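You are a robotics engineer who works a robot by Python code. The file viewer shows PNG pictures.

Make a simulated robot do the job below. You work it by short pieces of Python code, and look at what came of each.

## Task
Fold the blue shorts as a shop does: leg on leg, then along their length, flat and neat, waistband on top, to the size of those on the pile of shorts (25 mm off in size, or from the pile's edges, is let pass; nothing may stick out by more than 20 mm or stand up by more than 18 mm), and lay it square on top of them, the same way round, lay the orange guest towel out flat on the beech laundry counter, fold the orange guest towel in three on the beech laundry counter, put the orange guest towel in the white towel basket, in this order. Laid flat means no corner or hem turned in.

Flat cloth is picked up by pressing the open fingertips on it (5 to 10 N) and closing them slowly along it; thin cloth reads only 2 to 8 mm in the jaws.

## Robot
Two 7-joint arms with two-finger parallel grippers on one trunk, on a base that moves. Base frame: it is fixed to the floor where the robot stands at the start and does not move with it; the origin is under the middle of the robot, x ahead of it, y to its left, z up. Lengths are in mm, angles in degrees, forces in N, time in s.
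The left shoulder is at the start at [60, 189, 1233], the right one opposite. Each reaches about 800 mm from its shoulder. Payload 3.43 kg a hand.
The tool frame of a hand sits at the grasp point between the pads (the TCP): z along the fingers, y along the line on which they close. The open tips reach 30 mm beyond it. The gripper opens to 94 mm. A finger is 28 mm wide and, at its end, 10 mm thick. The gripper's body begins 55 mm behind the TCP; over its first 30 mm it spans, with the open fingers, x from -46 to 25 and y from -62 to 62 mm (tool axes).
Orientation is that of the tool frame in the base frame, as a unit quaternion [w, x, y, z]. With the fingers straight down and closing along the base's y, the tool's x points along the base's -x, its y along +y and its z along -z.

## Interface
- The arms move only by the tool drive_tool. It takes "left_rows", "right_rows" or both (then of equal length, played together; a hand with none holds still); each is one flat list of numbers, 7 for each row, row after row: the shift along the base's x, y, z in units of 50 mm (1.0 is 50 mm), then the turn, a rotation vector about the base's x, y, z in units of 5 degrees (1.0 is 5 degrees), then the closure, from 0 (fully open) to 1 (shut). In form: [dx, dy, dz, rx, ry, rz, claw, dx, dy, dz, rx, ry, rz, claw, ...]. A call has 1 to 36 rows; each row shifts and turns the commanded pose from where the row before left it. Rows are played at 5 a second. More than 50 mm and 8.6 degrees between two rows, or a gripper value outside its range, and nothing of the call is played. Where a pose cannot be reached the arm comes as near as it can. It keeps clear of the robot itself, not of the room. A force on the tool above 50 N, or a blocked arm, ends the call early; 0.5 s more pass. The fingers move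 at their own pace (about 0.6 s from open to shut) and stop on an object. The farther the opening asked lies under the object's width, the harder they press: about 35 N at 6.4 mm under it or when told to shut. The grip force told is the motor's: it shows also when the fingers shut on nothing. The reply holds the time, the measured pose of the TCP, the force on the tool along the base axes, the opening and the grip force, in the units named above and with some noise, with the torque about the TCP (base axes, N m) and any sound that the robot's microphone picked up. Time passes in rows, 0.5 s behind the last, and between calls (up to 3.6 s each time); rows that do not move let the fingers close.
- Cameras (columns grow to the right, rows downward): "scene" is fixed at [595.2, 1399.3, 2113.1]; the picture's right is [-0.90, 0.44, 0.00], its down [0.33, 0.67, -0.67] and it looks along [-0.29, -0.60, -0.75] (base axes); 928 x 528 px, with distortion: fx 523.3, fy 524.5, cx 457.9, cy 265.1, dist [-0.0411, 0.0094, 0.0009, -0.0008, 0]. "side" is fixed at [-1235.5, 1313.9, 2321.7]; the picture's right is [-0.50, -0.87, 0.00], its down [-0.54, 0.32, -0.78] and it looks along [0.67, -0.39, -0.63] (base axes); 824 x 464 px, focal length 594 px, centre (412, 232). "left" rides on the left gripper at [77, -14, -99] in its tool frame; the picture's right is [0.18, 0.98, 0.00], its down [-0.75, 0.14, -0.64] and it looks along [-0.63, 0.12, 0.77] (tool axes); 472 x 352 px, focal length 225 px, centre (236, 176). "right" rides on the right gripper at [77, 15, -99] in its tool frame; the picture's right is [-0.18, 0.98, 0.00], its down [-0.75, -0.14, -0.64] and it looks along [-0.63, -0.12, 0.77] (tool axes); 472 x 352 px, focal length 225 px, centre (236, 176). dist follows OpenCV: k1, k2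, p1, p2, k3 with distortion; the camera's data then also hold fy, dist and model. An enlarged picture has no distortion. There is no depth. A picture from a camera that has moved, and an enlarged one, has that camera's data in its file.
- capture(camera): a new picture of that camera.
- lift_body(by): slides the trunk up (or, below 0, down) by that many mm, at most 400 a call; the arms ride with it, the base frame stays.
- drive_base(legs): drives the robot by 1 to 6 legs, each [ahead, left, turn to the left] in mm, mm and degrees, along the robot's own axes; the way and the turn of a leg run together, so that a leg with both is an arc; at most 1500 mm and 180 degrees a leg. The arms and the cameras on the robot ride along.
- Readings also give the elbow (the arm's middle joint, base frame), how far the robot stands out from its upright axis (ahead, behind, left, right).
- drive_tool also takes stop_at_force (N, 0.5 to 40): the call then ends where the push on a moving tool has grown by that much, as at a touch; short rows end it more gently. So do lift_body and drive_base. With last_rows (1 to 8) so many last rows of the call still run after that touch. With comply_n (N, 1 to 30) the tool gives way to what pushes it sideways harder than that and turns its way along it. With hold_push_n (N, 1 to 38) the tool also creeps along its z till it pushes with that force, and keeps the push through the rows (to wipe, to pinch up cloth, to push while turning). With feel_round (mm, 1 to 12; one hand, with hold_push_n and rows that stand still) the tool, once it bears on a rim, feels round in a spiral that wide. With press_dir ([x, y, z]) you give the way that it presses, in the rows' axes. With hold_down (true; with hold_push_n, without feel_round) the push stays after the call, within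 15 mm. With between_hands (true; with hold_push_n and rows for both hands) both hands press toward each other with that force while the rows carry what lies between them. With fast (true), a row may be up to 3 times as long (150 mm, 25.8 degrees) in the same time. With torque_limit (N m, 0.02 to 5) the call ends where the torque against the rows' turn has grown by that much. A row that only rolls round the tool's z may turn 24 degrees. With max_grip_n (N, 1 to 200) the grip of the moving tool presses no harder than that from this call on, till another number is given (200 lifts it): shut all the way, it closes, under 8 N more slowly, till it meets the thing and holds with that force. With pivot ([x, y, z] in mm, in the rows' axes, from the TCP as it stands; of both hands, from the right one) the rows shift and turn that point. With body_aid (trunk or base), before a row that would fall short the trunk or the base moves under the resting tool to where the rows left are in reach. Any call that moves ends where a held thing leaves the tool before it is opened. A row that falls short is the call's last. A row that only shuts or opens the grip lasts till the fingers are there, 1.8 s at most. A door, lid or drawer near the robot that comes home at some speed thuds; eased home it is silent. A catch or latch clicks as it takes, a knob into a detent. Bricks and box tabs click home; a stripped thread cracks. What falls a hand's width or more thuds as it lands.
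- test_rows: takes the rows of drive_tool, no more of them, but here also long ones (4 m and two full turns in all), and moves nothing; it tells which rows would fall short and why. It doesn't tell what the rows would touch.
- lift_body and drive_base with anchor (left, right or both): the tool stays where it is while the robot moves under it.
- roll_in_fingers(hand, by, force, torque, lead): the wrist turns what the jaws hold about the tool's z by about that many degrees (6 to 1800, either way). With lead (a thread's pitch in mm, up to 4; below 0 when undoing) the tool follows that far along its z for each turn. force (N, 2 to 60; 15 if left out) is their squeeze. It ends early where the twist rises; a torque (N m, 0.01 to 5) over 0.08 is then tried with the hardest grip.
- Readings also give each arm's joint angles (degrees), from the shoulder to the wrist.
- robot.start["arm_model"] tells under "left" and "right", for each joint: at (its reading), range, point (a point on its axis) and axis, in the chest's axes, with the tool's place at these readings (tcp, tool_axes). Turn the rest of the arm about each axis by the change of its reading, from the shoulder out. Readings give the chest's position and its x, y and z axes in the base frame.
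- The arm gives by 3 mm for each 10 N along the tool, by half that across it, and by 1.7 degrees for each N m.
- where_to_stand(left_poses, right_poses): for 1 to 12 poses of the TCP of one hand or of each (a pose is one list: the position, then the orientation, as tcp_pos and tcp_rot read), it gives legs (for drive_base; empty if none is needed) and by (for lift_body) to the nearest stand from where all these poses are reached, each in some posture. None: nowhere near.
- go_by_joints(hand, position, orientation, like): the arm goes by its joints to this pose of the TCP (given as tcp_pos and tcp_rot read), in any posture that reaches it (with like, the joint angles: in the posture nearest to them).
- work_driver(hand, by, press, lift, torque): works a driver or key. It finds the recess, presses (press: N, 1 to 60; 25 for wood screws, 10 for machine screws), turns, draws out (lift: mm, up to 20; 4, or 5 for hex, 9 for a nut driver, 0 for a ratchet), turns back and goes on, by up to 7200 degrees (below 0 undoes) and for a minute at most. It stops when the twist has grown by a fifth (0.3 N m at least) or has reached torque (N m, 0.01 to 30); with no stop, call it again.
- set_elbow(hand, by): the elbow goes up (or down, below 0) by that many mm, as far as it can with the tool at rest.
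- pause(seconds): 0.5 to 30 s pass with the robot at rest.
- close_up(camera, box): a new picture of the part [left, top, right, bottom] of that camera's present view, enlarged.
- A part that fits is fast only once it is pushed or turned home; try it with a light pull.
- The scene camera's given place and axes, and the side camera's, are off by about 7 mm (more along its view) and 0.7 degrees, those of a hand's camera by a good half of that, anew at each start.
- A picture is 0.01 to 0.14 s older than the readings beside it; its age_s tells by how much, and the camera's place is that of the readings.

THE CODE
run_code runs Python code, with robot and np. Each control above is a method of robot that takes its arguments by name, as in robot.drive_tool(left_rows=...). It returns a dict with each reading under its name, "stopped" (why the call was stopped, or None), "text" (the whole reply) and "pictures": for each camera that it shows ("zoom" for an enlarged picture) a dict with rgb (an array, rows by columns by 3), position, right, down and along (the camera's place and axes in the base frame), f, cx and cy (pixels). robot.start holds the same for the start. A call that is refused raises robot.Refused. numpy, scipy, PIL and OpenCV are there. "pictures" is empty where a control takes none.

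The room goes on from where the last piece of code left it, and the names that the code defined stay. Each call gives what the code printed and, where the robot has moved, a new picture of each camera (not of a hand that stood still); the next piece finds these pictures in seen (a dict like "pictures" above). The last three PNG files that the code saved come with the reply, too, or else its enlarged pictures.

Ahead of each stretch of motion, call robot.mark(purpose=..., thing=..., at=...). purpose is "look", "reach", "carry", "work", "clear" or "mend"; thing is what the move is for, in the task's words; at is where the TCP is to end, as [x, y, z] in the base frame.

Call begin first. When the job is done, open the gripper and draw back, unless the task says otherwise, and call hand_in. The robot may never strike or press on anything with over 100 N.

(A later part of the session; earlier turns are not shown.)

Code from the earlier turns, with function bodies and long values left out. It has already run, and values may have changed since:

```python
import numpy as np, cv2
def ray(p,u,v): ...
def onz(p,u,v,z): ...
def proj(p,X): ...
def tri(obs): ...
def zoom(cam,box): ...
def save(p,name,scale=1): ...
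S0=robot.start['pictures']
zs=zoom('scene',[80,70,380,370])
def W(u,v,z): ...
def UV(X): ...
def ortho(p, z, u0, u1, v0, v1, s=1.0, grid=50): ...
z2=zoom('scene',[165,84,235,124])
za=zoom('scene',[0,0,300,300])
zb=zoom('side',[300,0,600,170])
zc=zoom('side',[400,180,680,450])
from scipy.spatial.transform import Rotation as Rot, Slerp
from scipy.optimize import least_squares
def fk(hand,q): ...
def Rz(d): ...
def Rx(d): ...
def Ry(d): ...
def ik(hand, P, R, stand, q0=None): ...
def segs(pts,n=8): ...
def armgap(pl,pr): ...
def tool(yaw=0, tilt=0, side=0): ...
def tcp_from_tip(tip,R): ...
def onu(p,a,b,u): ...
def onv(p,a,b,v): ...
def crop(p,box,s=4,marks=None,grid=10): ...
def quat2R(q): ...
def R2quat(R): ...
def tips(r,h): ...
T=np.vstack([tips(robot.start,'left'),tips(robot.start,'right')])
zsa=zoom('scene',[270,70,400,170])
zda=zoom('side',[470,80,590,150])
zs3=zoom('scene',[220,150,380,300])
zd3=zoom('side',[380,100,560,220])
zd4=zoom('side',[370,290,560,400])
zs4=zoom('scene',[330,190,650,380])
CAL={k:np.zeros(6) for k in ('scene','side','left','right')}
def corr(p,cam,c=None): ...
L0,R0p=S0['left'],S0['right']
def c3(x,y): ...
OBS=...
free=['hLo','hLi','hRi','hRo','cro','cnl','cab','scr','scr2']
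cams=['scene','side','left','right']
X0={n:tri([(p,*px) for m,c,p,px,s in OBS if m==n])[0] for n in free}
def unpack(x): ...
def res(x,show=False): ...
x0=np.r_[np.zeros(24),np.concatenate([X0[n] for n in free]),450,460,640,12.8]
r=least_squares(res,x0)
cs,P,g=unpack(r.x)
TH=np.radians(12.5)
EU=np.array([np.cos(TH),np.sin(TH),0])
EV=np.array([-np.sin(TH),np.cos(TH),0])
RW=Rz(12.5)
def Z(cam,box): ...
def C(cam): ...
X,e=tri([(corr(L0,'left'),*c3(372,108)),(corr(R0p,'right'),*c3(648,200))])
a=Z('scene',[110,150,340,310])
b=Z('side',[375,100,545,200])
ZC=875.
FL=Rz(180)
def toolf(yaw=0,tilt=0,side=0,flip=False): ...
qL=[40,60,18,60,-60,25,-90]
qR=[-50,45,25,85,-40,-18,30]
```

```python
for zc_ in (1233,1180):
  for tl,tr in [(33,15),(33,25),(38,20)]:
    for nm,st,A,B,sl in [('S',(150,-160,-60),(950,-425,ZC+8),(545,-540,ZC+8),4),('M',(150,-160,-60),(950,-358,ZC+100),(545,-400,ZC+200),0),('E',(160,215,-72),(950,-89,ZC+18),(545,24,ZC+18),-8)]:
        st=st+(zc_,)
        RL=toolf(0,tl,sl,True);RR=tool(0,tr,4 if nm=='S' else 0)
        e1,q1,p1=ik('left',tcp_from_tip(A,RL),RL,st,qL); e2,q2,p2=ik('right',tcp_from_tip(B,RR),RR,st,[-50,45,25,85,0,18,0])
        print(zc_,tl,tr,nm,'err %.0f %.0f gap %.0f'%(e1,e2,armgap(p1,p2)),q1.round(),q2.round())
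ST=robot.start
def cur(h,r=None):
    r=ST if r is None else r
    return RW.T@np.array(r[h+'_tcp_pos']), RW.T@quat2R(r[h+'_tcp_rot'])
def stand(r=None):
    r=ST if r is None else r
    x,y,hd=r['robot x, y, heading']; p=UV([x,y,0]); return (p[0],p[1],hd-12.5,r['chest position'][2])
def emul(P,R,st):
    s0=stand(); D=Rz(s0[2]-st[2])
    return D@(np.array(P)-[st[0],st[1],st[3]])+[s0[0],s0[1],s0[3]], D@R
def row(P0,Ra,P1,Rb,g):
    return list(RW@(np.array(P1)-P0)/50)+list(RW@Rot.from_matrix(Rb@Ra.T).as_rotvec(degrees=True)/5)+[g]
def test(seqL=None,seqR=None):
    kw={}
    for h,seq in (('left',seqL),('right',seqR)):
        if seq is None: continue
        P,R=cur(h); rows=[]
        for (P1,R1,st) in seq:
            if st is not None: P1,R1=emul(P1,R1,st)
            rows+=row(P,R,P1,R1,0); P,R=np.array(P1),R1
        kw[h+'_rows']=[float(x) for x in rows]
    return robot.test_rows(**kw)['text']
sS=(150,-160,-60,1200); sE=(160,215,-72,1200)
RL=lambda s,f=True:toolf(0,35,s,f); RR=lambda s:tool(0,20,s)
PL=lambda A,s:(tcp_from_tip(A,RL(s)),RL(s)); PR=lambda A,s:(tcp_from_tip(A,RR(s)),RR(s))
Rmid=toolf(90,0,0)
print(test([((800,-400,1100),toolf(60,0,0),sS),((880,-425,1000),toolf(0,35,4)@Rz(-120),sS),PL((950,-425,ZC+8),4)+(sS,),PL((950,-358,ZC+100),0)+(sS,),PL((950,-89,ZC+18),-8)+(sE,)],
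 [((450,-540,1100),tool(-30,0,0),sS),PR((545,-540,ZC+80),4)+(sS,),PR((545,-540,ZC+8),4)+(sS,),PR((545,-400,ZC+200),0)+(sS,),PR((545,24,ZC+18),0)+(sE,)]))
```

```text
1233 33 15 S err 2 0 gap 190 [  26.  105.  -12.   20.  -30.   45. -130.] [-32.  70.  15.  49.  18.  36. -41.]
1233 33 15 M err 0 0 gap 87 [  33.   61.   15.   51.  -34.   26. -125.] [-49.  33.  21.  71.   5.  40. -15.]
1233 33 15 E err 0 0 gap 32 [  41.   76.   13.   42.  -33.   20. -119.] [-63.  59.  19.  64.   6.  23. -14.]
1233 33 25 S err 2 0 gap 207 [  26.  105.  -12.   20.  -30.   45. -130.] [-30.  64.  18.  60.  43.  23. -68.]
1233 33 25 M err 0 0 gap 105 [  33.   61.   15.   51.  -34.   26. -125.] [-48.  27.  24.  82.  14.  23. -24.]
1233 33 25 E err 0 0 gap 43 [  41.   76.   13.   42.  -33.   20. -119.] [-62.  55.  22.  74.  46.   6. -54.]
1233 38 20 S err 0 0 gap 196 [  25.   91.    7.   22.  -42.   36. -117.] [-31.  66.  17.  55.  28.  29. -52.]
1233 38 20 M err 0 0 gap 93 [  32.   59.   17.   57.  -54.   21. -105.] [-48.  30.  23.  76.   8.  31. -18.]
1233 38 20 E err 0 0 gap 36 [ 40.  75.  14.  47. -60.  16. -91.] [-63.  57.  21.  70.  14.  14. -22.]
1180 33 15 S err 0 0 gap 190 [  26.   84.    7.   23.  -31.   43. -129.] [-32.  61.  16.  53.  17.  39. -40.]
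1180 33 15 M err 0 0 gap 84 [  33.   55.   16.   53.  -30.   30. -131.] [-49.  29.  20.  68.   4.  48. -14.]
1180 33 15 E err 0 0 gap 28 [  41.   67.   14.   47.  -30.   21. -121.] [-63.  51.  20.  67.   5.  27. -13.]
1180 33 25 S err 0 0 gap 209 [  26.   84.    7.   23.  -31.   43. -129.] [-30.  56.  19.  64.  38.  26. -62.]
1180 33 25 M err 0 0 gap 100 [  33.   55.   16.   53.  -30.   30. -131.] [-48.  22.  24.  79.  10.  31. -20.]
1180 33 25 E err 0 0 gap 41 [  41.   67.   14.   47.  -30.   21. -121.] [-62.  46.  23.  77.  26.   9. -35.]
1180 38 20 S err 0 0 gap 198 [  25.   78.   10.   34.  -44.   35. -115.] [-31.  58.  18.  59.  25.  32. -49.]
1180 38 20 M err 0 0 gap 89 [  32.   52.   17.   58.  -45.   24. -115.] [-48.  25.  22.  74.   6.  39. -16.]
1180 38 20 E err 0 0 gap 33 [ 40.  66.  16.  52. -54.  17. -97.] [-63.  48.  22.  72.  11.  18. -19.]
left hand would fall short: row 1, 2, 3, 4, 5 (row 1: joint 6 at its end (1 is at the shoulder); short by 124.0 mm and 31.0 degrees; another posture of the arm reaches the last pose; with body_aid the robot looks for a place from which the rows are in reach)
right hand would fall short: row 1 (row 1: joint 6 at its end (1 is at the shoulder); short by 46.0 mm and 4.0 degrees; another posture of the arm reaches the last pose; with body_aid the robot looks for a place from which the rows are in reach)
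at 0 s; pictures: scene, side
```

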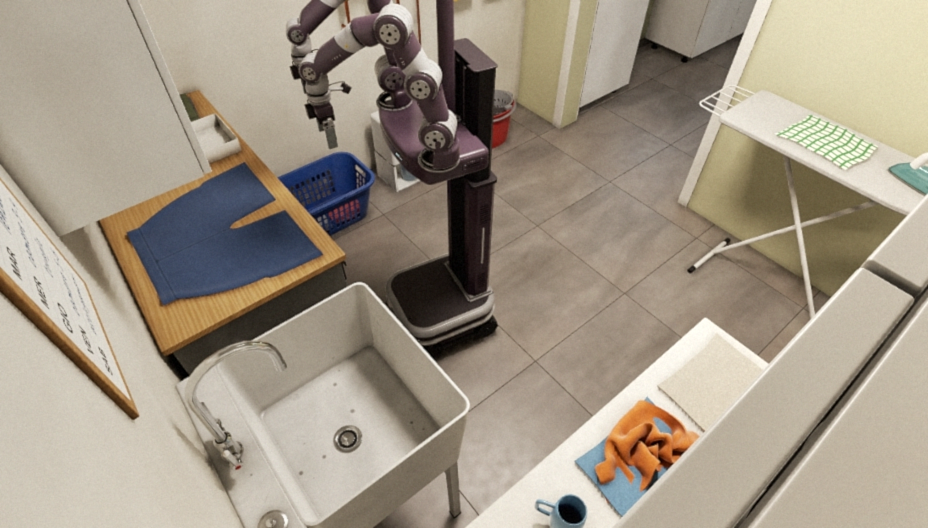

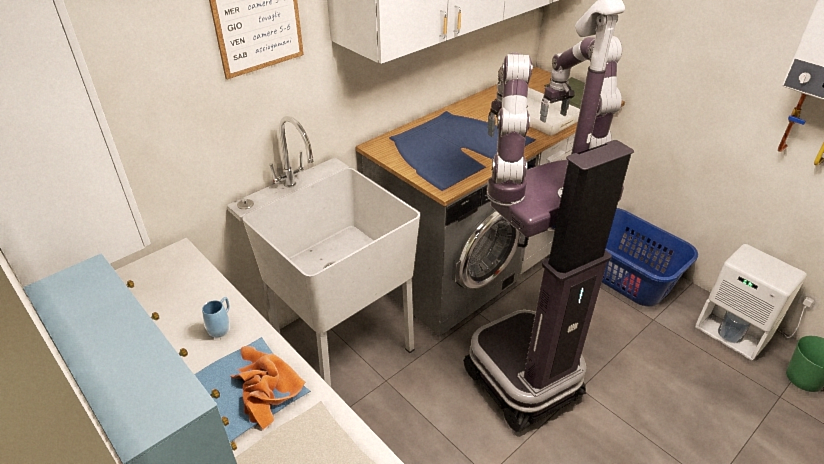

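```python
def leg_to(u,v,hd,s0=None):
    s0=stand() if s0 is None else s0
    d=Rz(-s0[2])@np.array([u-s0[0],v-s0[1],0]); th=hd-s0[2]
    if abs(th)>1e-3:
        a=np.radians(th); d=Rz(-th/2)@d*(a/2)/np.sin(a/2)
    return [float(d[0]),float(d[1]),float(th)]
def G(gap): return float(np.clip(1-gap/94,0,1))
CMD={h:list(cur(h))+[0.0] for h in ('left','right')}   # commanded pose (counter frame) and closure
def sync(r,hands=('left','right')):
    global ST
    ST=r
    for h in hands: CMD[h][0],CMD[h][1]=cur(h)
def show(r):
    print('t',r['time_s'],'stopped:',r['stopped'],'stand',np.array(stand(r)))
    for h in ('left','right'):
        P,R=cur(h,r); print(' ',h,'tip',P+30*R[:,2],'z',np.round(R[:,2],2).tolist(),'y',np.round(R[:,1],2).tolist(),'gap',r[h+'_finger_gap'],'F',RW.T@np.array(r[h+'_contact_force']),'q',np.round(r[h+'_joint angles']).tolist())
    extra=[l for l in r['text'].split('\n') if not any(l.startswith(k) for k in ('time_s','left_','right_','trunk travel','robot x','stands out','chest','at '))]
    if extra: print('  ',' | '.join(extra))
def spline(start,wps,ns):
    # start/wps: (tip,R,closure); ns rows per segment; smooth (pchip) in position, slerp in turn
    from scipy.interpolate import PchipInterpolator
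    pts=[start]+list(wps); t=np.r_[0,np.cumsum(ns)]
    Pp=np.array([p[0] for p in pts],float)
    f=PchipInterpolator(t,Pp) if len(pts)>2 else (lambda k:Pp[0]+(Pp[1]-Pp[0])*k/t[-1])
    sl=Slerp(t,Rot.from_matrix([p[1] for p in pts])); gs=[p[2] for p in pts]
    out=[]
    for k in range(1,t[-1]+1):
        R=sl(k).as_matrix(); out.append((np.array(f(k))-30*R[:,2],R,float(np.interp(k,t,gs))))
    return out
def tipnow(h):
    P,R,g=CMD[h]; return (P+30*R[:,2],R,g)
def mkrows(P,R,seq):
    rows=[]
    for P1,R1,g in seq: rows+=row(P,R,P1,R1,g); P,R=P1,R1
    a=np.array(rows).reshape(-1,7)
    return [float(x) for x in rows], np.linalg.norm(a[:,:3],axis=1).max()*50, np.linalg.norm(a[:,3:6],axis=1).max()*5
def go(L=None,R=None,ns=None,dry=False,seqs=None,**kw):
    global ST
    if seqs is None:
        seqs={}
        for h,w in (('left',L),('right',R)):
            if w is not None: seqs[h]=spline(tipnow(h),w,ns[h] if isinstance(ns,dict) else ns)
    args={}
    for h,s in seqs.items():
        args[h+'_rows'],m,a=mkrows(*cur(h),s)
        print(h,'rows',len(s),'max step %.0f mm %.1f deg'%(m,a))
    if dry:
        print(robot.test_rows(**args)['text']); return
    r=robot.drive_tool(**args,**kw); ST=r
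    for h,s in seqs.items(): CMD[h][2]=s[-1][2]
    sync(r); show(r); return r
def mark(purpose,thing,tip): robot.mark(purpose=purpose,thing=thing,at=[float(x) for x in RW@np.array(tip,float)])
def testseq(st,seqs):
    args={}
    for h,s in seqs.items():
        s2=[emul(p,R,st if len(x)==0 else x[0])+(g,) for p,R,g,*x in s]
        args[h+'_rows']=mkrows(*cur(h),s2)[0]
    print(robot.test_rows(**args)['text'])
def unemul(P,R,st):
    s0=stand(); D=Rz(st[2]-s0[2])
    return D@(np.array(P)-[s0[0],s0[1],s0[3]])+[st[0],st[1],st[3]], D@R
sS=(150,-160,-60,1190); sE=(160,215,-72,1190)
def st0(h,st):
    P,R=unemul(*cur(h),st); return (P+30*R[:,2],R,0.)
print(st0('left',sS)[0],st0('right',sS)[0])
RLg=toolf(0,35,4,True); RRg=tool(0,20,4)
sl=spline(st0('left',sS),[((680,-440,1020),tool(0,18,0)@Rz(125),0.2),((925,-425,ZC+70),RLg,G(56)),((950,-425,ZC+8),RLg,G(56)),((950,-358,ZC+100),toolf(0,35,0,True),1)],[4,4,1,2])
sr=spline(st0('right',sS),[((380,-560,1070),tool(-30,12,0),0.2),((530,-540,ZC+70),RRg,G(56)),((545,-540,ZC+8),RRg,G(56)),((545,-400,ZC+200),tool(0,20,0),1)],[4,4,1,2])
sl.append((tcp_from_tip((950,-89,ZC+18),toolf(0,35,-8,True)),toolf(0,35,-8,True),1,sE)); sr.append((tcp_from_tip((545,24,ZC+18),tool(0,22,0)),tool(0,22,0),1,sE))
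testseq(sS,{'left':sl,'right':sr})
print(leg_to(*sS[:3]))
```

```text
[ 318.5 -463.4 1126.4] [ 101.8 -571.5 1133. ]
every row is in reach
[223.18145709001297, -42.14658226235946, -47.6]
at 0 s; pictures: scene, side
```

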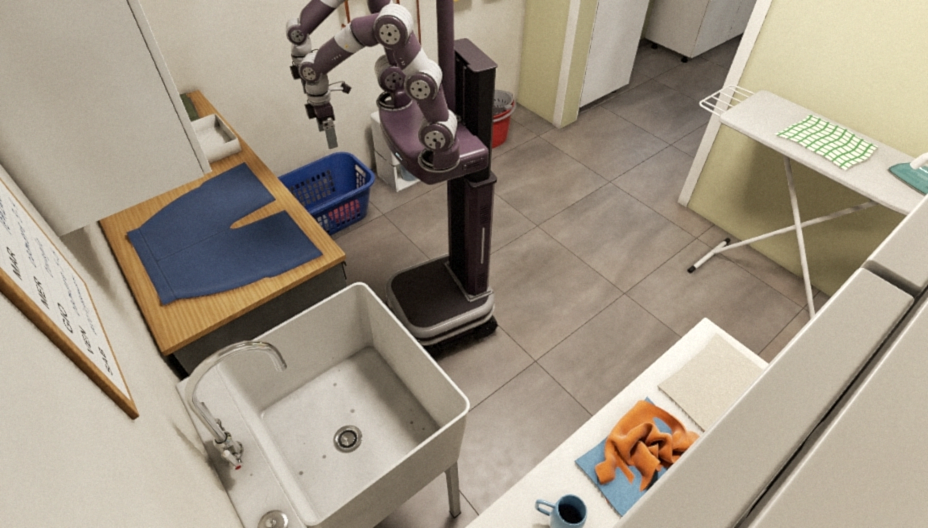

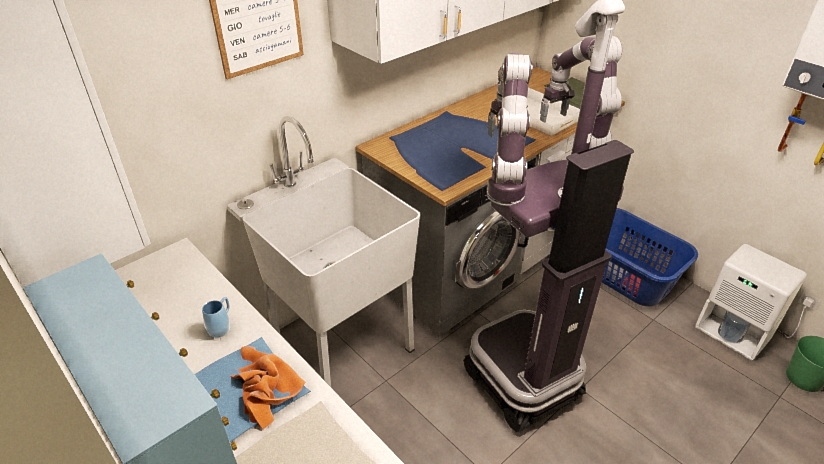

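```python
mark('reach','blue shorts',(950,-425,ZC+30))
r=robot.drive_base(legs=[leg_to(95,-100,-60)]); sync(r); show(r)
r=robot.drive_base(legs=[leg_to(150,-160,-60)]); sync(r); show(r)
r=robot.lift_body(by=-43); sync(r); show(r)
```

```text
t 2.7 stopped: None stand [  89.6 -101.3  -60.6 1233.1]
  left tip [ 260.7 -402.7 1169.8] z [-0.0, 0.01, -1.0] y [0.87, 0.5, 0.0] gap 94.0 F [ 0.2 -0.1  0.2] q [-34.0, 13.0, 0.0, 112.0, 0.0, 55.0, 34.0]
  right tip [  43.3 -509.9 1176.4] z [-0.0, 0.01, -1.0] y [0.87, 0.49, 0.0] gap 94.0 F [-0.3 -0.2  0.1] q [12.0, -4.0, 10.0, 121.0, 0.0, 54.0, -12.0]
t 7.4 stopped: stopped in leg 1: the robot was blocked (base on something outside, ahead, 0.23 m up); the commanded pose is now the measured one stand [ 104.2 -114.1  -60.3 1232.9]
  left tip [ 274.1 -414.7 1169.2] z [-0.0, 0.01, -1.0] y [0.87, 0.5, 0.0] gap 94.0 F [ 0.  -0.4  0.3] q [-34.0, 13.0, 0.0, 112.0, 0.0, 55.0, 34.0]
  right tip [  57.1 -522.9 1175.9] z [-0.0, 0.01, -1.0] y [0.87, 0.49, 0.0] gap 94.0 F [-0.  -0.2  0.1] q [12.0, -4.0, 10.0, 121.0, 0.0, 54.0, -12.0]
   stops so far: 1 | stopped in leg 1: the robot was blocked (base on something outside, ahead, 0.23 m up); the commanded pose is now the measured one
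t 8.6 stopped: None stand [ 104.  -113.9  -60.3 1190.2]
  left tip [ 273.1 -414.  1126.9] z [-0.0, 0.01, -1.0] y [0.87, 0.5, 0.0] gap 94.0 F [-0.2  0.3 -0.1] q [-34.0, 13.0, 1.0, 112.0, 0.0, 55.0, 34.0]
  right tip [  55.9 -522.1 1133.4] z [-0.0, 0.01, -1.0] y [0.87, 0.49, 0.0] gap 94.0 F [ 0.1 -0.1  0.2] q [12.0, -3.0, 9.0, 121.0, 0.0, 54.0, -12.0]
   stops so far: 1
at 9 s; pictures: scene, right, left, side
```

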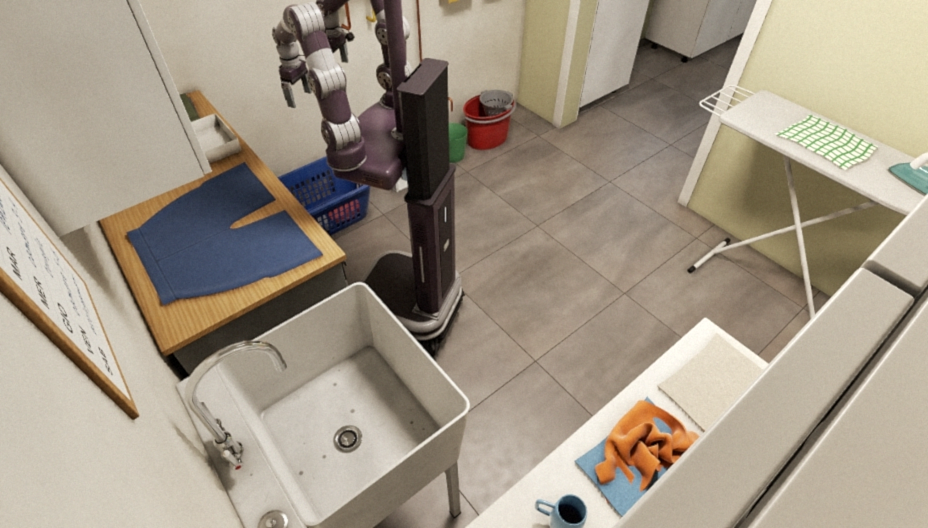

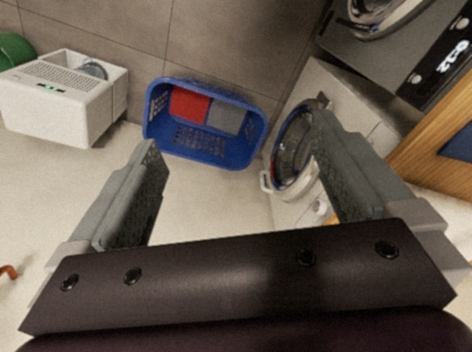

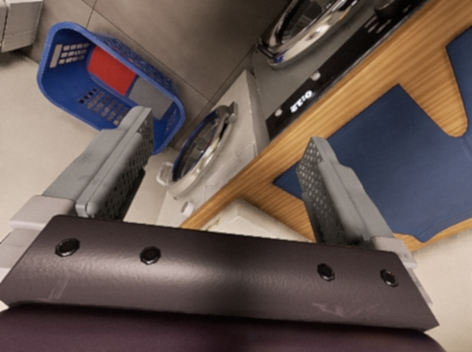

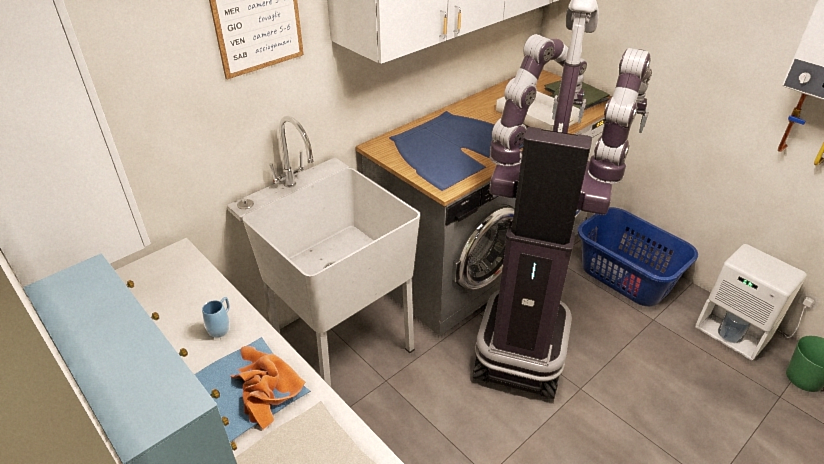

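```python
a=Z('side',[440,190,600,410]); b=Z('side',[520,65,630,125]); c=Z('scene',[340,230,500,370])
save(crop(a,[0,0,824,464],1.5,None,50),'a.png'); save(b,'b.png'); save(c,'c.png')
zp=b; zbase=a; zbase_s=c
Lc=corr(seen['left'],'left'); Rc=corr(seen['right'],'right')
print(ST['stands out'])
```

```text
[400.0, 260.0, 280.0, 310.0]
at 9 s; pictures: a.png, b.png, c.png
```

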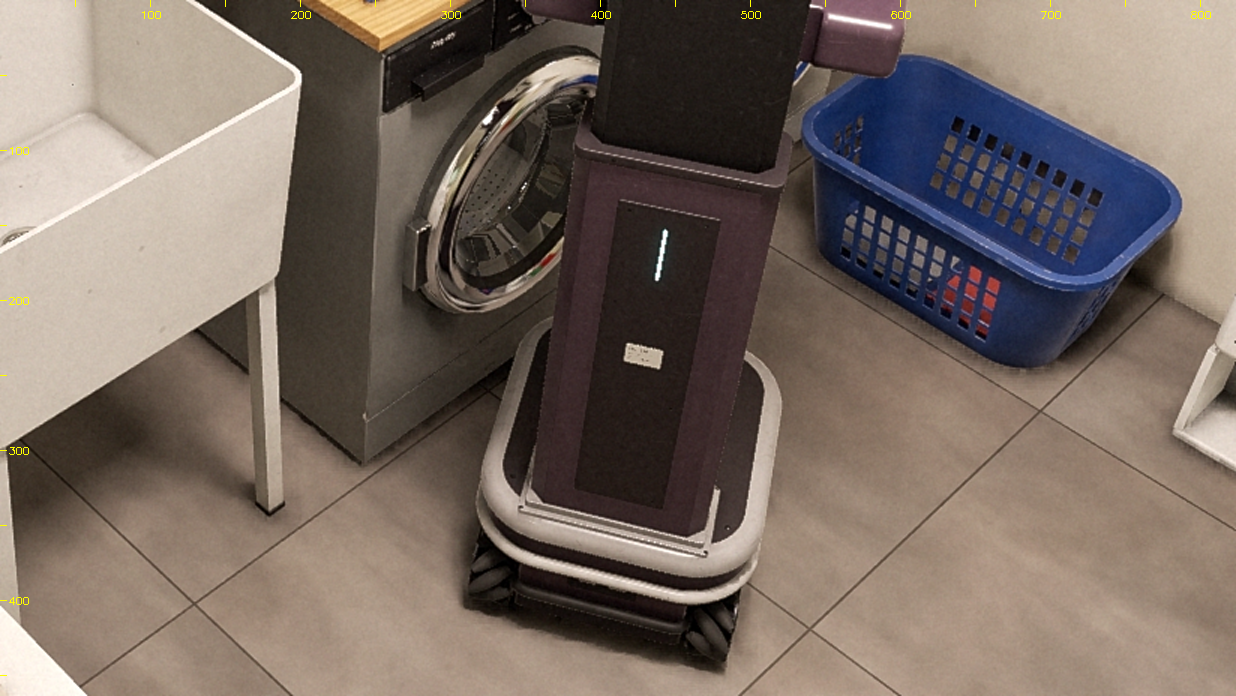

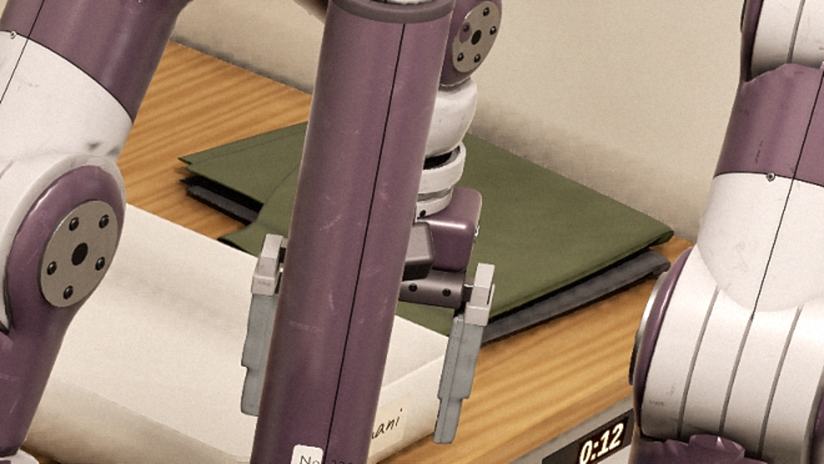

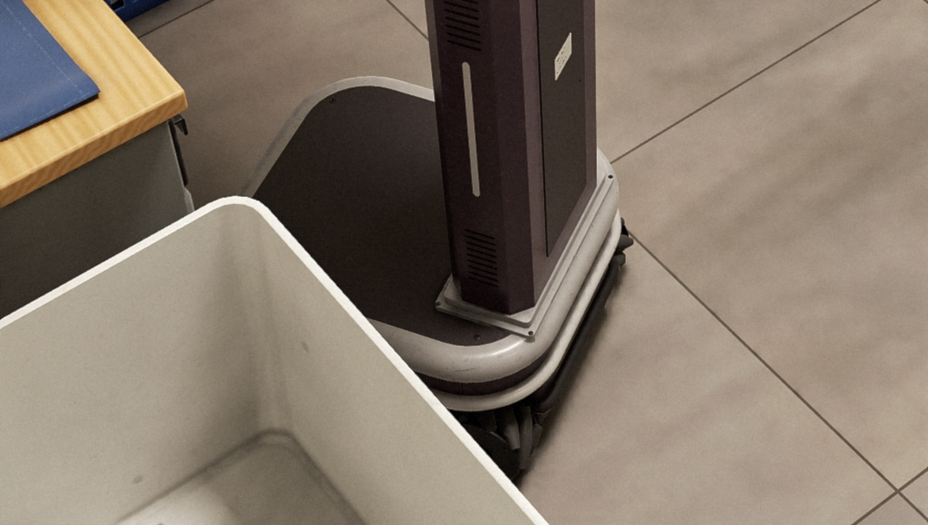

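```python
a=Z('right',[290,0,472,130]); b=Z('left',[220,0,400,130])
save(a,'a.png',2); save(b,'b.png',2); zr_=a; zl_=b
save(ortho(zp,900,440,900,-1300,-850,2),'c.png')
```

```text
at 9 s; pictures: a.png, b.png, c.png
```

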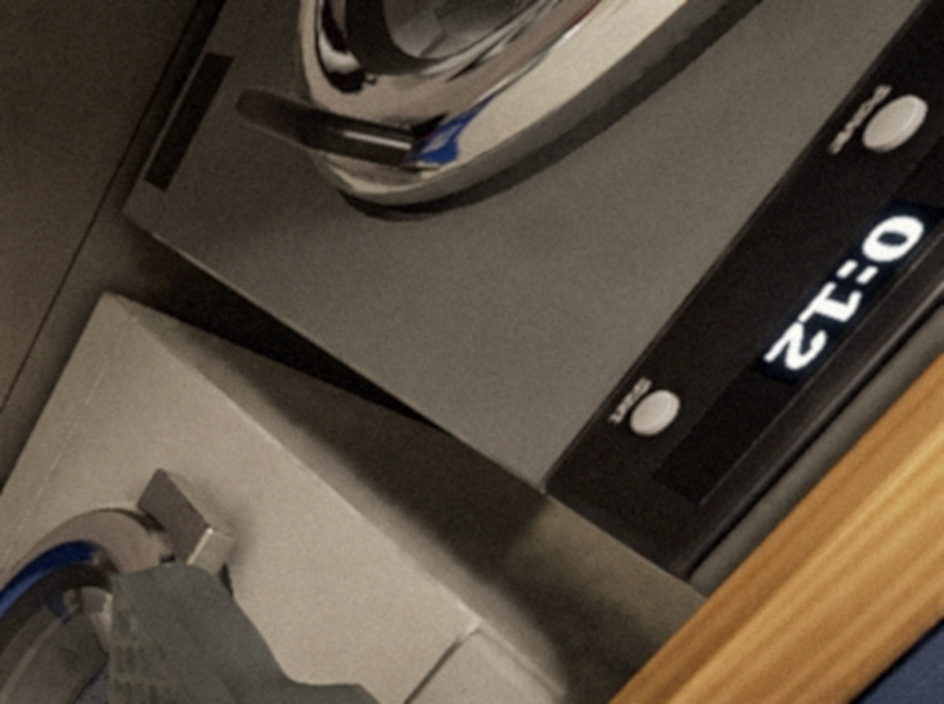

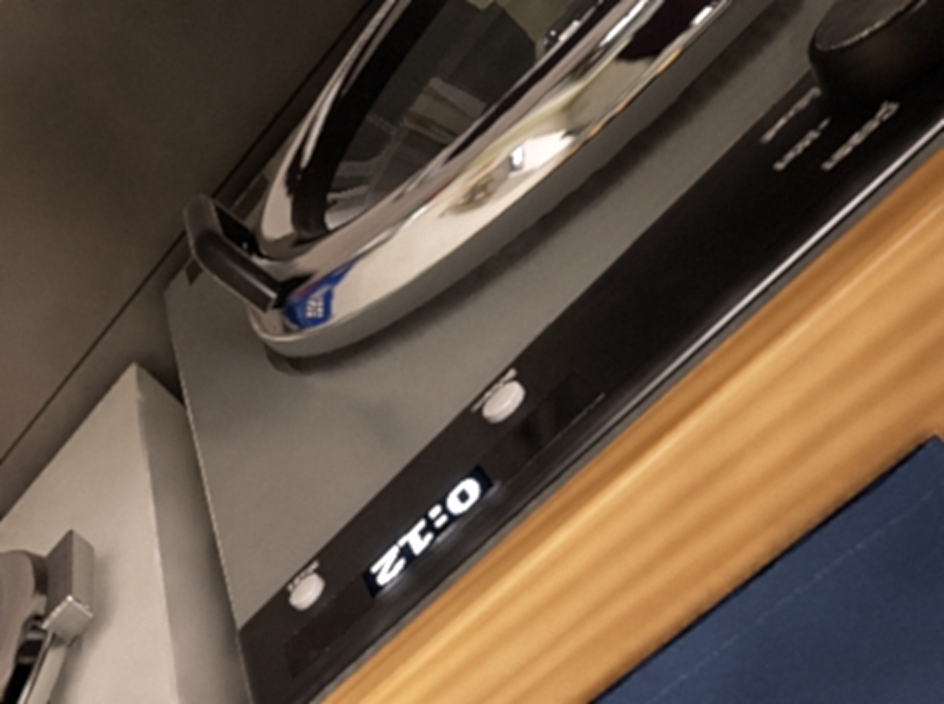

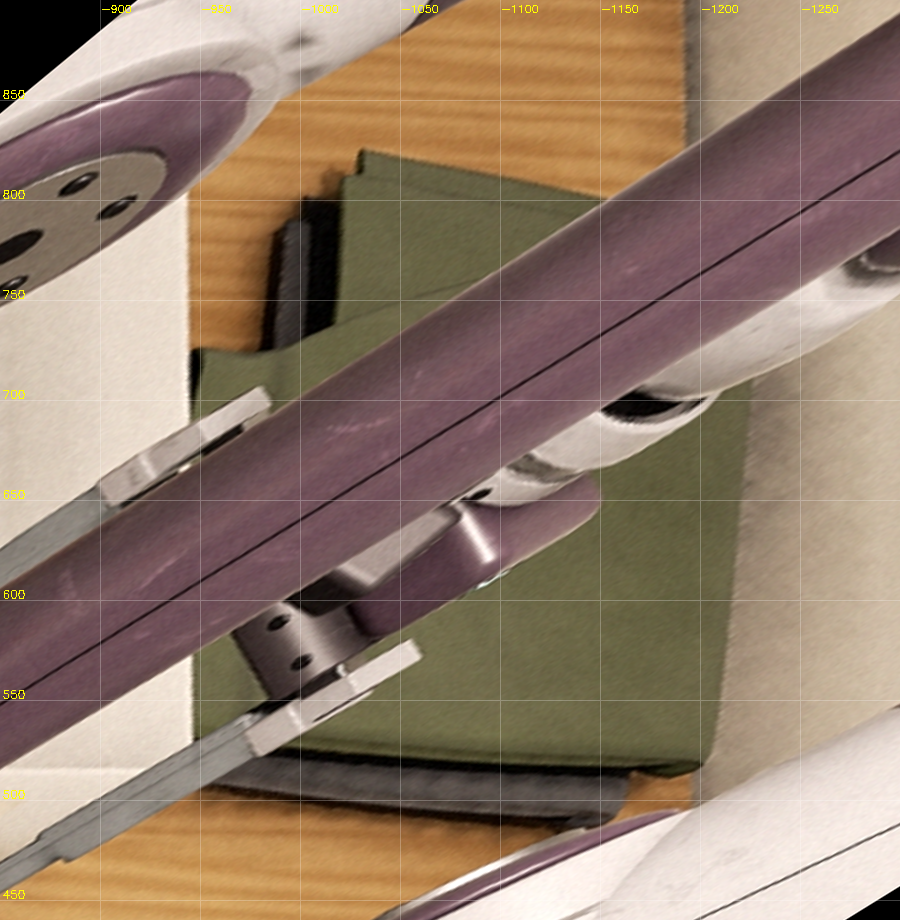

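```python
X,e=tri([(corr(z2,'scene'),276,123),(zp,673,232)]);print('green near-right',UV(X),e)
X,e=tri([(corr(z2,'scene'),335,171),(zp,670,263)]);print('grey near-right',UV(X),e)
def orthoB(p,z,st,s=1.2):
    # ortho in the robot's frame
    global EU,EV
    e=(EU,EV); q=dict(p); a=np.radians(st[2]+12.5)
    q['position']=np.array(p['position'])-W(st[0],st[1],0)
    EU=np.array([np.cos(a),np.sin(a),0]);EV=np.array([-np.sin(a),np.cos(a),0])
    try: return ortho(q,z,-350,400,-350,400,s*0.6)
    finally: EU,EV=e
s0=(0,0,-12.4)
ims=[orthoB(corr(zs4,'scene'),245,s0),orthoB(corr(zc,'side'),245,s0),orthoB(zbase_s,245,stand()),orthoB(zbase,245,stand())]
save(np.vstack([np.hstack(ims[:2]),np.hstack(ims[2:])]),'a.png')
# washer front, rectified at u=410
def orthoU(p,u,v0,v1,z0,z1,s=1):
    vs=np.arange(v1,v0,-1/s); zs_=np.arange(z1,z0,-1/s); Zz,V=np.meshgrid(zs_,vs,indexing='ij')
    X=(u*EU+V[...,None]*EV+Zz[...,None]*np.array([0,0,1.])).reshape(-1,3)
    px=proj(p,X).astype(np.float32).reshape(V.shape+(2,))
    im=np.ascontiguousarray(cv2.remap(p['rgb'],px[...,0],px[...,1],cv2.INTER_CUBIC))
    for z in range(int(np.ceil(z0/50)*50),z1,50): r=int((z1-z)*s); cv2.line(im,(0,r),(im.shape[1],r),(255,255,255),1); cv2.putText(im,str(z),(2,r-2),0,.38,(255,255,0),1)
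    for v in range(int(np.ceil(v0/100)*100),v1,100): c=int((v1-v)*s); cv2.line(im,(c,0),(c,im.shape[0]),(255,255,255),1); cv2.putText(im,str(v),(c+1,12),0,.35,(255,255,0),1)
    return im
save(np.vstack([orthoU(corr(zc,'side'),412,-1200,150,150,750,.8),orthoU(Rc,412,-1200,150,150,750,.8)]),'b.png')
save(ortho(zbase,280,-400,500,-1300,-600,1),'c.png')
```

```text
green near-right [  509.2 -1184.5   904.2] [3.2, 3.2]
grey near-right [  499.3 -1171.6   888.1] [3.3, 3.3]
at 9 s; pictures: a.png, b.png, c.png
```

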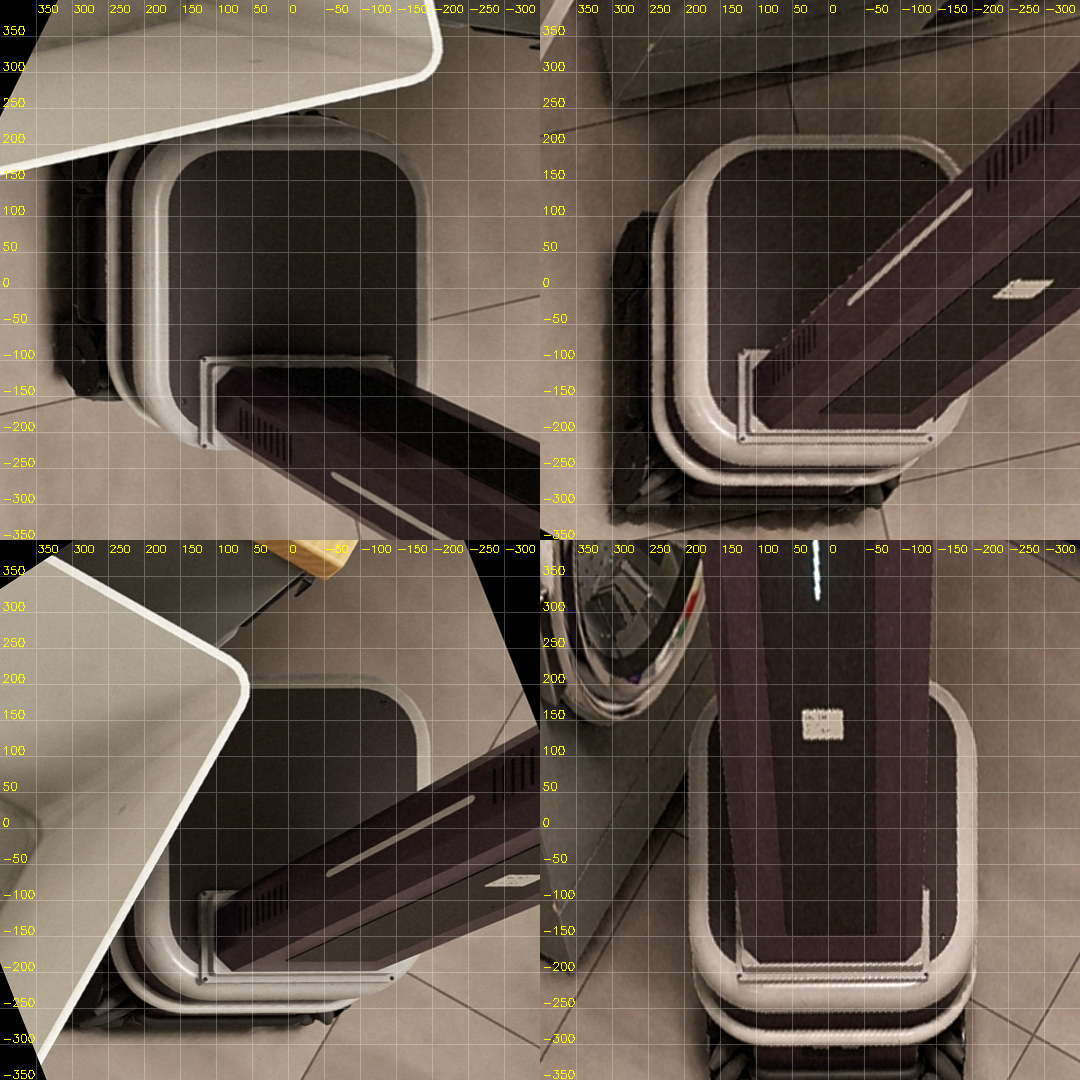

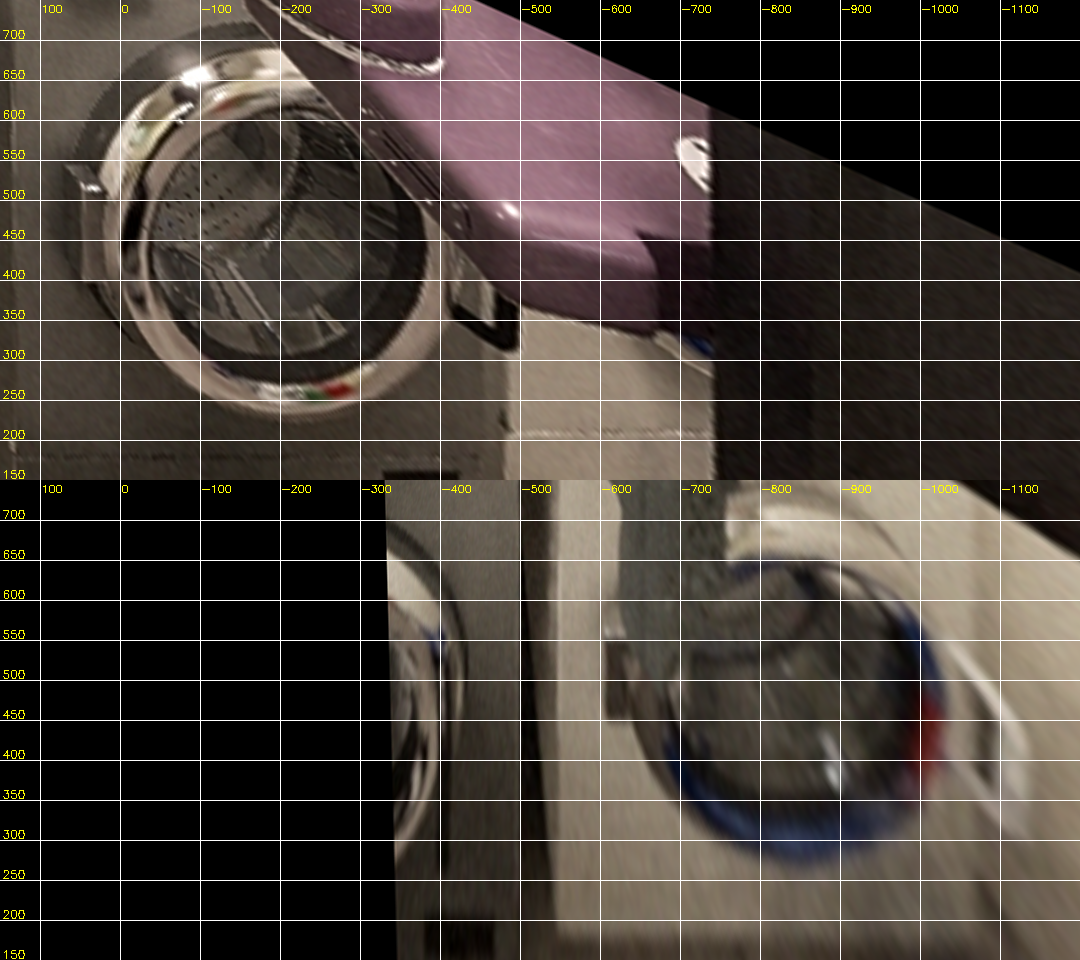

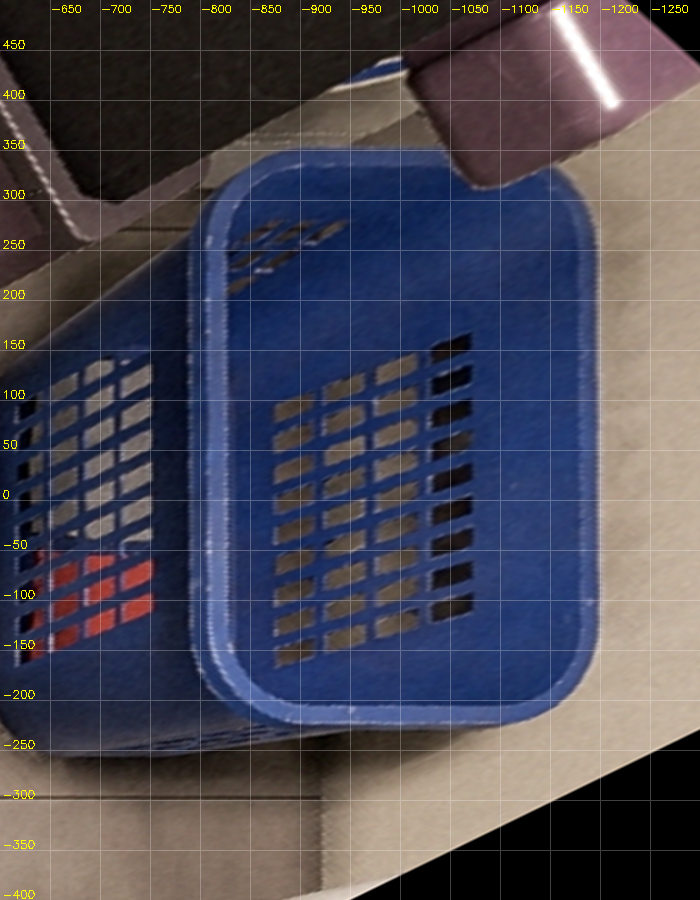

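```python
def corners(st):
    return np.array([Rz(st[2])@[a*220,b*203,0] for a in(1,-1) for b in (1,-1)])[:,:2]+st[:2]
def simleg(s0,leg,n=10):
    out=[]
    for t in np.linspace(0,1,n+1):
        th=np.radians(leg[2])*t; d=np.array([leg[0],leg[1],0])*t
        if abs(th)>1e-6: d=Rz(np.degrees(th)/2)@d*np.sin(th/2)/(th/2)
        p=np.array([s0[0],s0[1],0])+Rz(s0[2])@d; out.append((p[0],p[1],s0[2]+np.degrees(th)))
    return out
def carry(P,s0,s1):
    return Rz(s1[2]-s0[2])@(np.array(P,float)-[s0[0],s0[1],0])+[s1[0],s1[1],0]
sS=(116,-190,-70,1190); sE=(172,270,-84,1190)
for a,b in ((stand(),sS),(sS,sE)):
    lg=leg_to(*b[:3],s0=a); print(np.round(lg),[tuple(corners(s)[0].round()) for s in simleg(a,lg,6)])
M_L=(955,-372,ZC+85); M_R=(552,-428,ZC+185)
print(carry(M_L,sS,sE),carry(M_R,sS,sE))
print([ (carry(M_L,sS,s)[:2].round(),carry(M_R,sS,s)[:2].round()) for s in simleg(sS,leg_to(*sE[:3],s0=sS),4)])
RLg=toolf(0,35,4,True); RRg=tool(0,22,4)
for nm,st,A,RA,B,RB in [('S',sS,(950,-425,ZC+8),RLg,(545,-540,ZC+8),RRg),('M',sS,M_L,toolf(7,35,-5,True),M_R,tool(7,25,0)),('E',sE,(950,-89,ZC+18),toolf(0,35,-12,True),(545,24,ZC+18),tool(0,24,0))]:
    e1,q1,p1=ik('left',tcp_from_tip(A,RA),RA,st,qL); e2,q2,p2=ik('right',tcp_from_tip(B,RB),RB,st,[-50,45,25,85,0,18,0])
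    print(nm,'err %.0f %.0f gap %.0f'%(e1,e2,armgap(p1,p2)),q1.round(),q2.round())
sl=spline(st0('left',sS),[((640,-450,1020),tool(0,18,0)@Rz(125),0.2),((925,-425,ZC+60),RLg,G(56)),((950,-425,ZC+8),RLg,G(56)),(M_L,toolf(7,35,-5,True),1)],[4,4,1,2])
sr=spline(st0('right',sS),[((330,-570,1050),tool(-30,12,0),0.2),((530,-540,ZC+60),RRg,G(56)),((545,-540,ZC+8),RRg,G(56)),(M_R,tool(7,25,0),1)],[4,4,1,2])
sl.append((tcp_from_tip((950,-89,ZC+18),toolf(0,35,-12,True)),toolf(0,35,-12,True),1,sE)); sr.append((tcp_from_tip((545,24,ZC+18),tool(0,24,0)),tool(0,24,0),1,sE))
testseq(sS,{'left':sl,'right':sr})
```

```text
[ 74. -21. -10.] [(np.float64(389.0), np.float64(-204.0)), (np.float64(390.0), np.float64(-225.0)), (np.float64(389.0), np.float64(-246.0)), (np.float64(388.0), np.float64(-266.0)), (np.float64(387.0), np.float64(-287.0)), (np.float64(385.0), np.float64(-307.0)), (np.float64(382.0), np.float64(-327.0))]
[-437.  158.  -14.] [(np.float64(382.0), np.float64(-327.0)), (np.float64(378.0), np.float64(-261.0)), (np.float64(376.0), np.float64(-194.0)), (np.float64(377.0), np.float64(-127.0)), (np.float64(381.0), np.float64(-60.0)), (np.float64(388.0), np.float64(6.0)), (np.float64(397.0), np.float64(72.0))]
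[ 942.  -109.6  960. ] [ 537.5  -66.4 1060. ]
[(array([ 955., -372.]), array([ 552., -428.])), (array([ 946., -307.]), array([ 540., -338.])), (array([ 940., -241.]), array([ 534., -248.])), (array([ 939., -175.]), array([ 533., -157.])), (array([ 942., -110.]), array([537., -66.]))]
S err 0 0 gap 156 [  43.   79.   10.   33.  -36.   33. -128.] [-44.  71.  12.  41.  21.  39. -40.]
M err 0 0 gap 87 [  49.   59.   15.   51.  -30.   24. -126.] [-55.  40.  18.  60.  14.  40. -31.]
E err 0 0 gap 46 [  52.   67.   15.   51.  -40.   14. -108.] [-64.  54.  20.  67.  27.  18. -44.]
every row is in reach
at 9 s; pictures: scene, side
```

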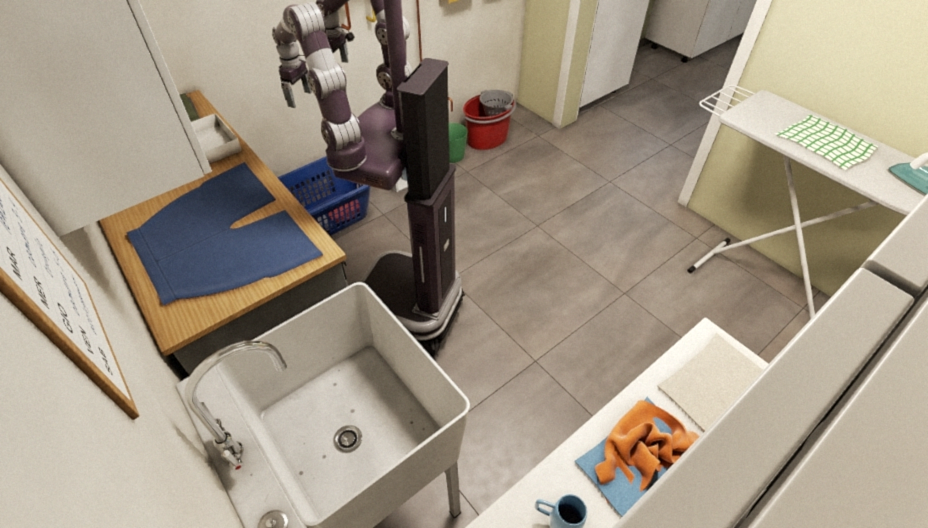

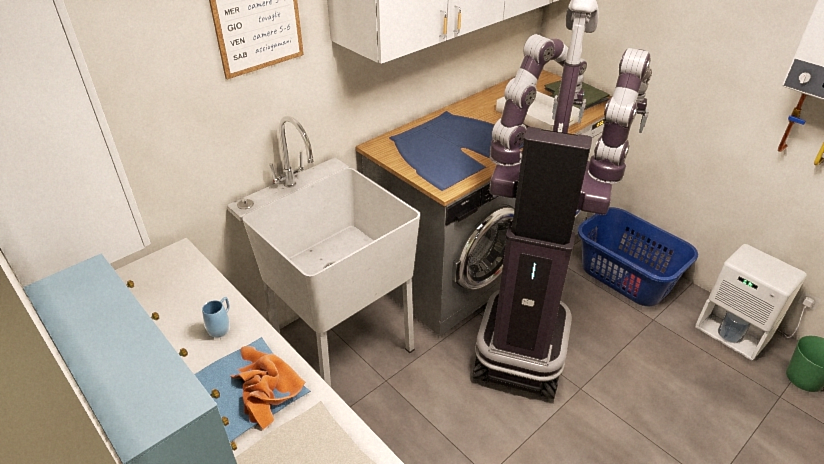

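```python
sS=(113,-192,-70,1190)
mark('reach','blue shorts',(950,-425,ZC+30))
r=robot.drive_base(legs=[leg_to(*sS[:3])]); sync(r); show(r)
assert r['stopped'] is None
wl=[((620,-460,1020),tool(0,17,0)@Rz(128),0.2),((930,-425,ZC+50),RLg,G(56))]
wr=[((310,-570,1040),tool(-32,11,0),0.2),((535,-540,ZC+50),RRg,G(56))]
go(wl,wr,[10,10],dry=True)
```

```text
t 10.3 stopped: None stand [ 110.2 -186.3  -69.9 1190.1]
  left tip [ 228.8 -514.9 1126.9] z [0.0, 0.01, -1.0] y [0.94, 0.35, 0.0] gap 94.0 F [-0.4  0.1  0.1] q [-34.0, 13.0, 1.0, 112.0, 0.0, 55.0, 34.0]
  right tip [  -3.4 -585.1 1133.5] z [-0.0, 0.01, -1.0] y [0.94, 0.34, 0.0] gap 94.0 F [-0.  -0.1  0.2] q [12.0, -4.0, 9.0, 121.0, 0.0, 54.0, -12.0]
   stops so far: 1
left rows 20 max step 44 mm 6.0 deg
right rows 20 max step 36 mm 4.0 deg
every row is in reach
at 10 s; pictures: scene, right, left, side
```

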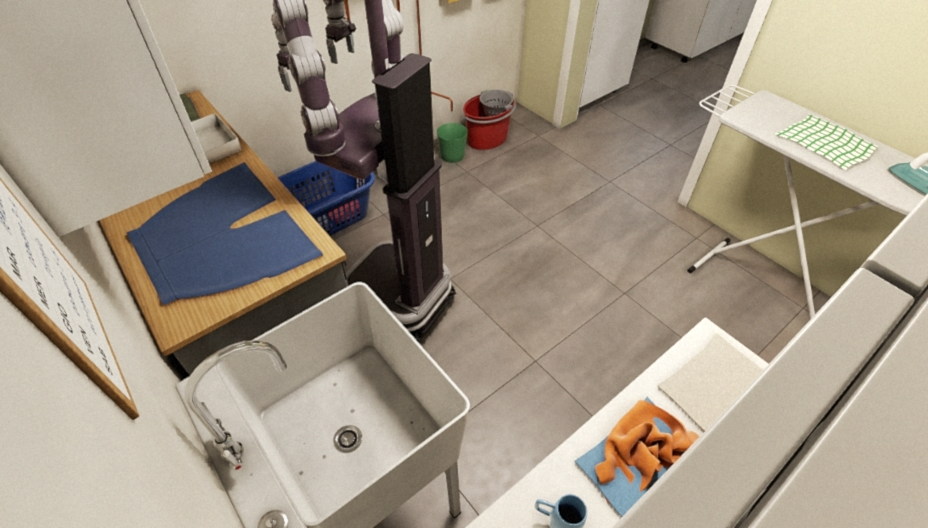

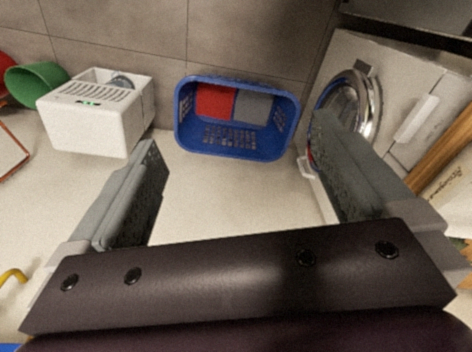

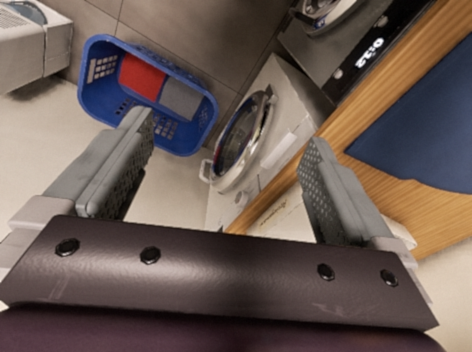

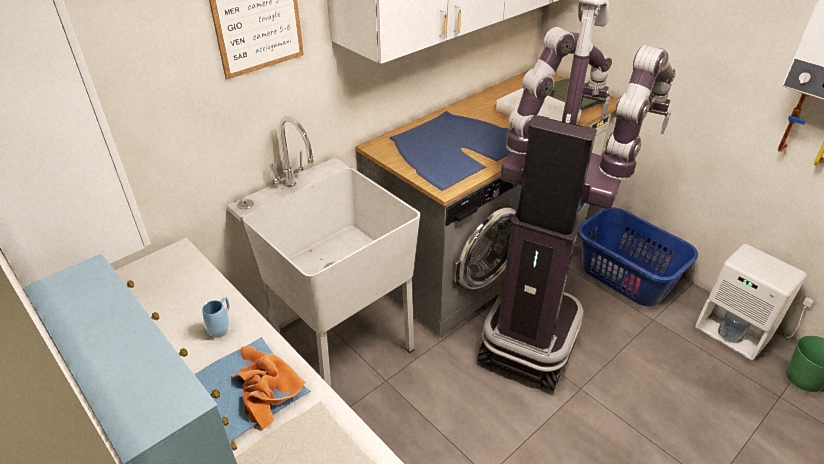

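```python
r=go(wl,wr,[10,10])
Lc=corr(r['pictures']['left'],'left') if 'left' in r['pictures'] else C('left')
Rc=C('right'); Lc=C('left')
save(ortho(Lc,881,820,1040,-580,-280,3,grid=20),'a.png')
save(crop(Rc,[0,0,472,352],2,proj(Rc,[W(501,-560,880),W(545,-556,880),W(600,-550,880)])),'b.png')
```

```text
left rows 20 max step 44 mm 6.0 deg
right rows 20 max step 36 mm 4.0 deg
t 15.4 stopped: None stand [ 110.2 -186.2  -69.9 1190.2]
  left tip [ 931.3 -424.8  924.3] z [0.57, 0.06, -0.82] y [0.0, -1.0, -0.07] gap 56.2 F [-0.1  0.5 -0.4] q [42.0, 73.0, -3.0, 58.0, -42.0, 28.0, -119.0]
  right tip [ 536.6 -539.8  925.4] z [0.37, 0.07, -0.93] y [-0.0, 1.0, 0.07] gap 56.2 F [-2.2 -0.1  0.8] q [-43.0, 65.0, 7.0, 53.0, 22.0, 38.0, -41.0]
   left joints allow a turn about the tool's z of: [50.0, -300.0] | right joints allow a turn about the tool's z of: [210.0, -130.0] | stops so far: 1
at 15 s; pictures: scene, right, left, side, a.png, b.png
```

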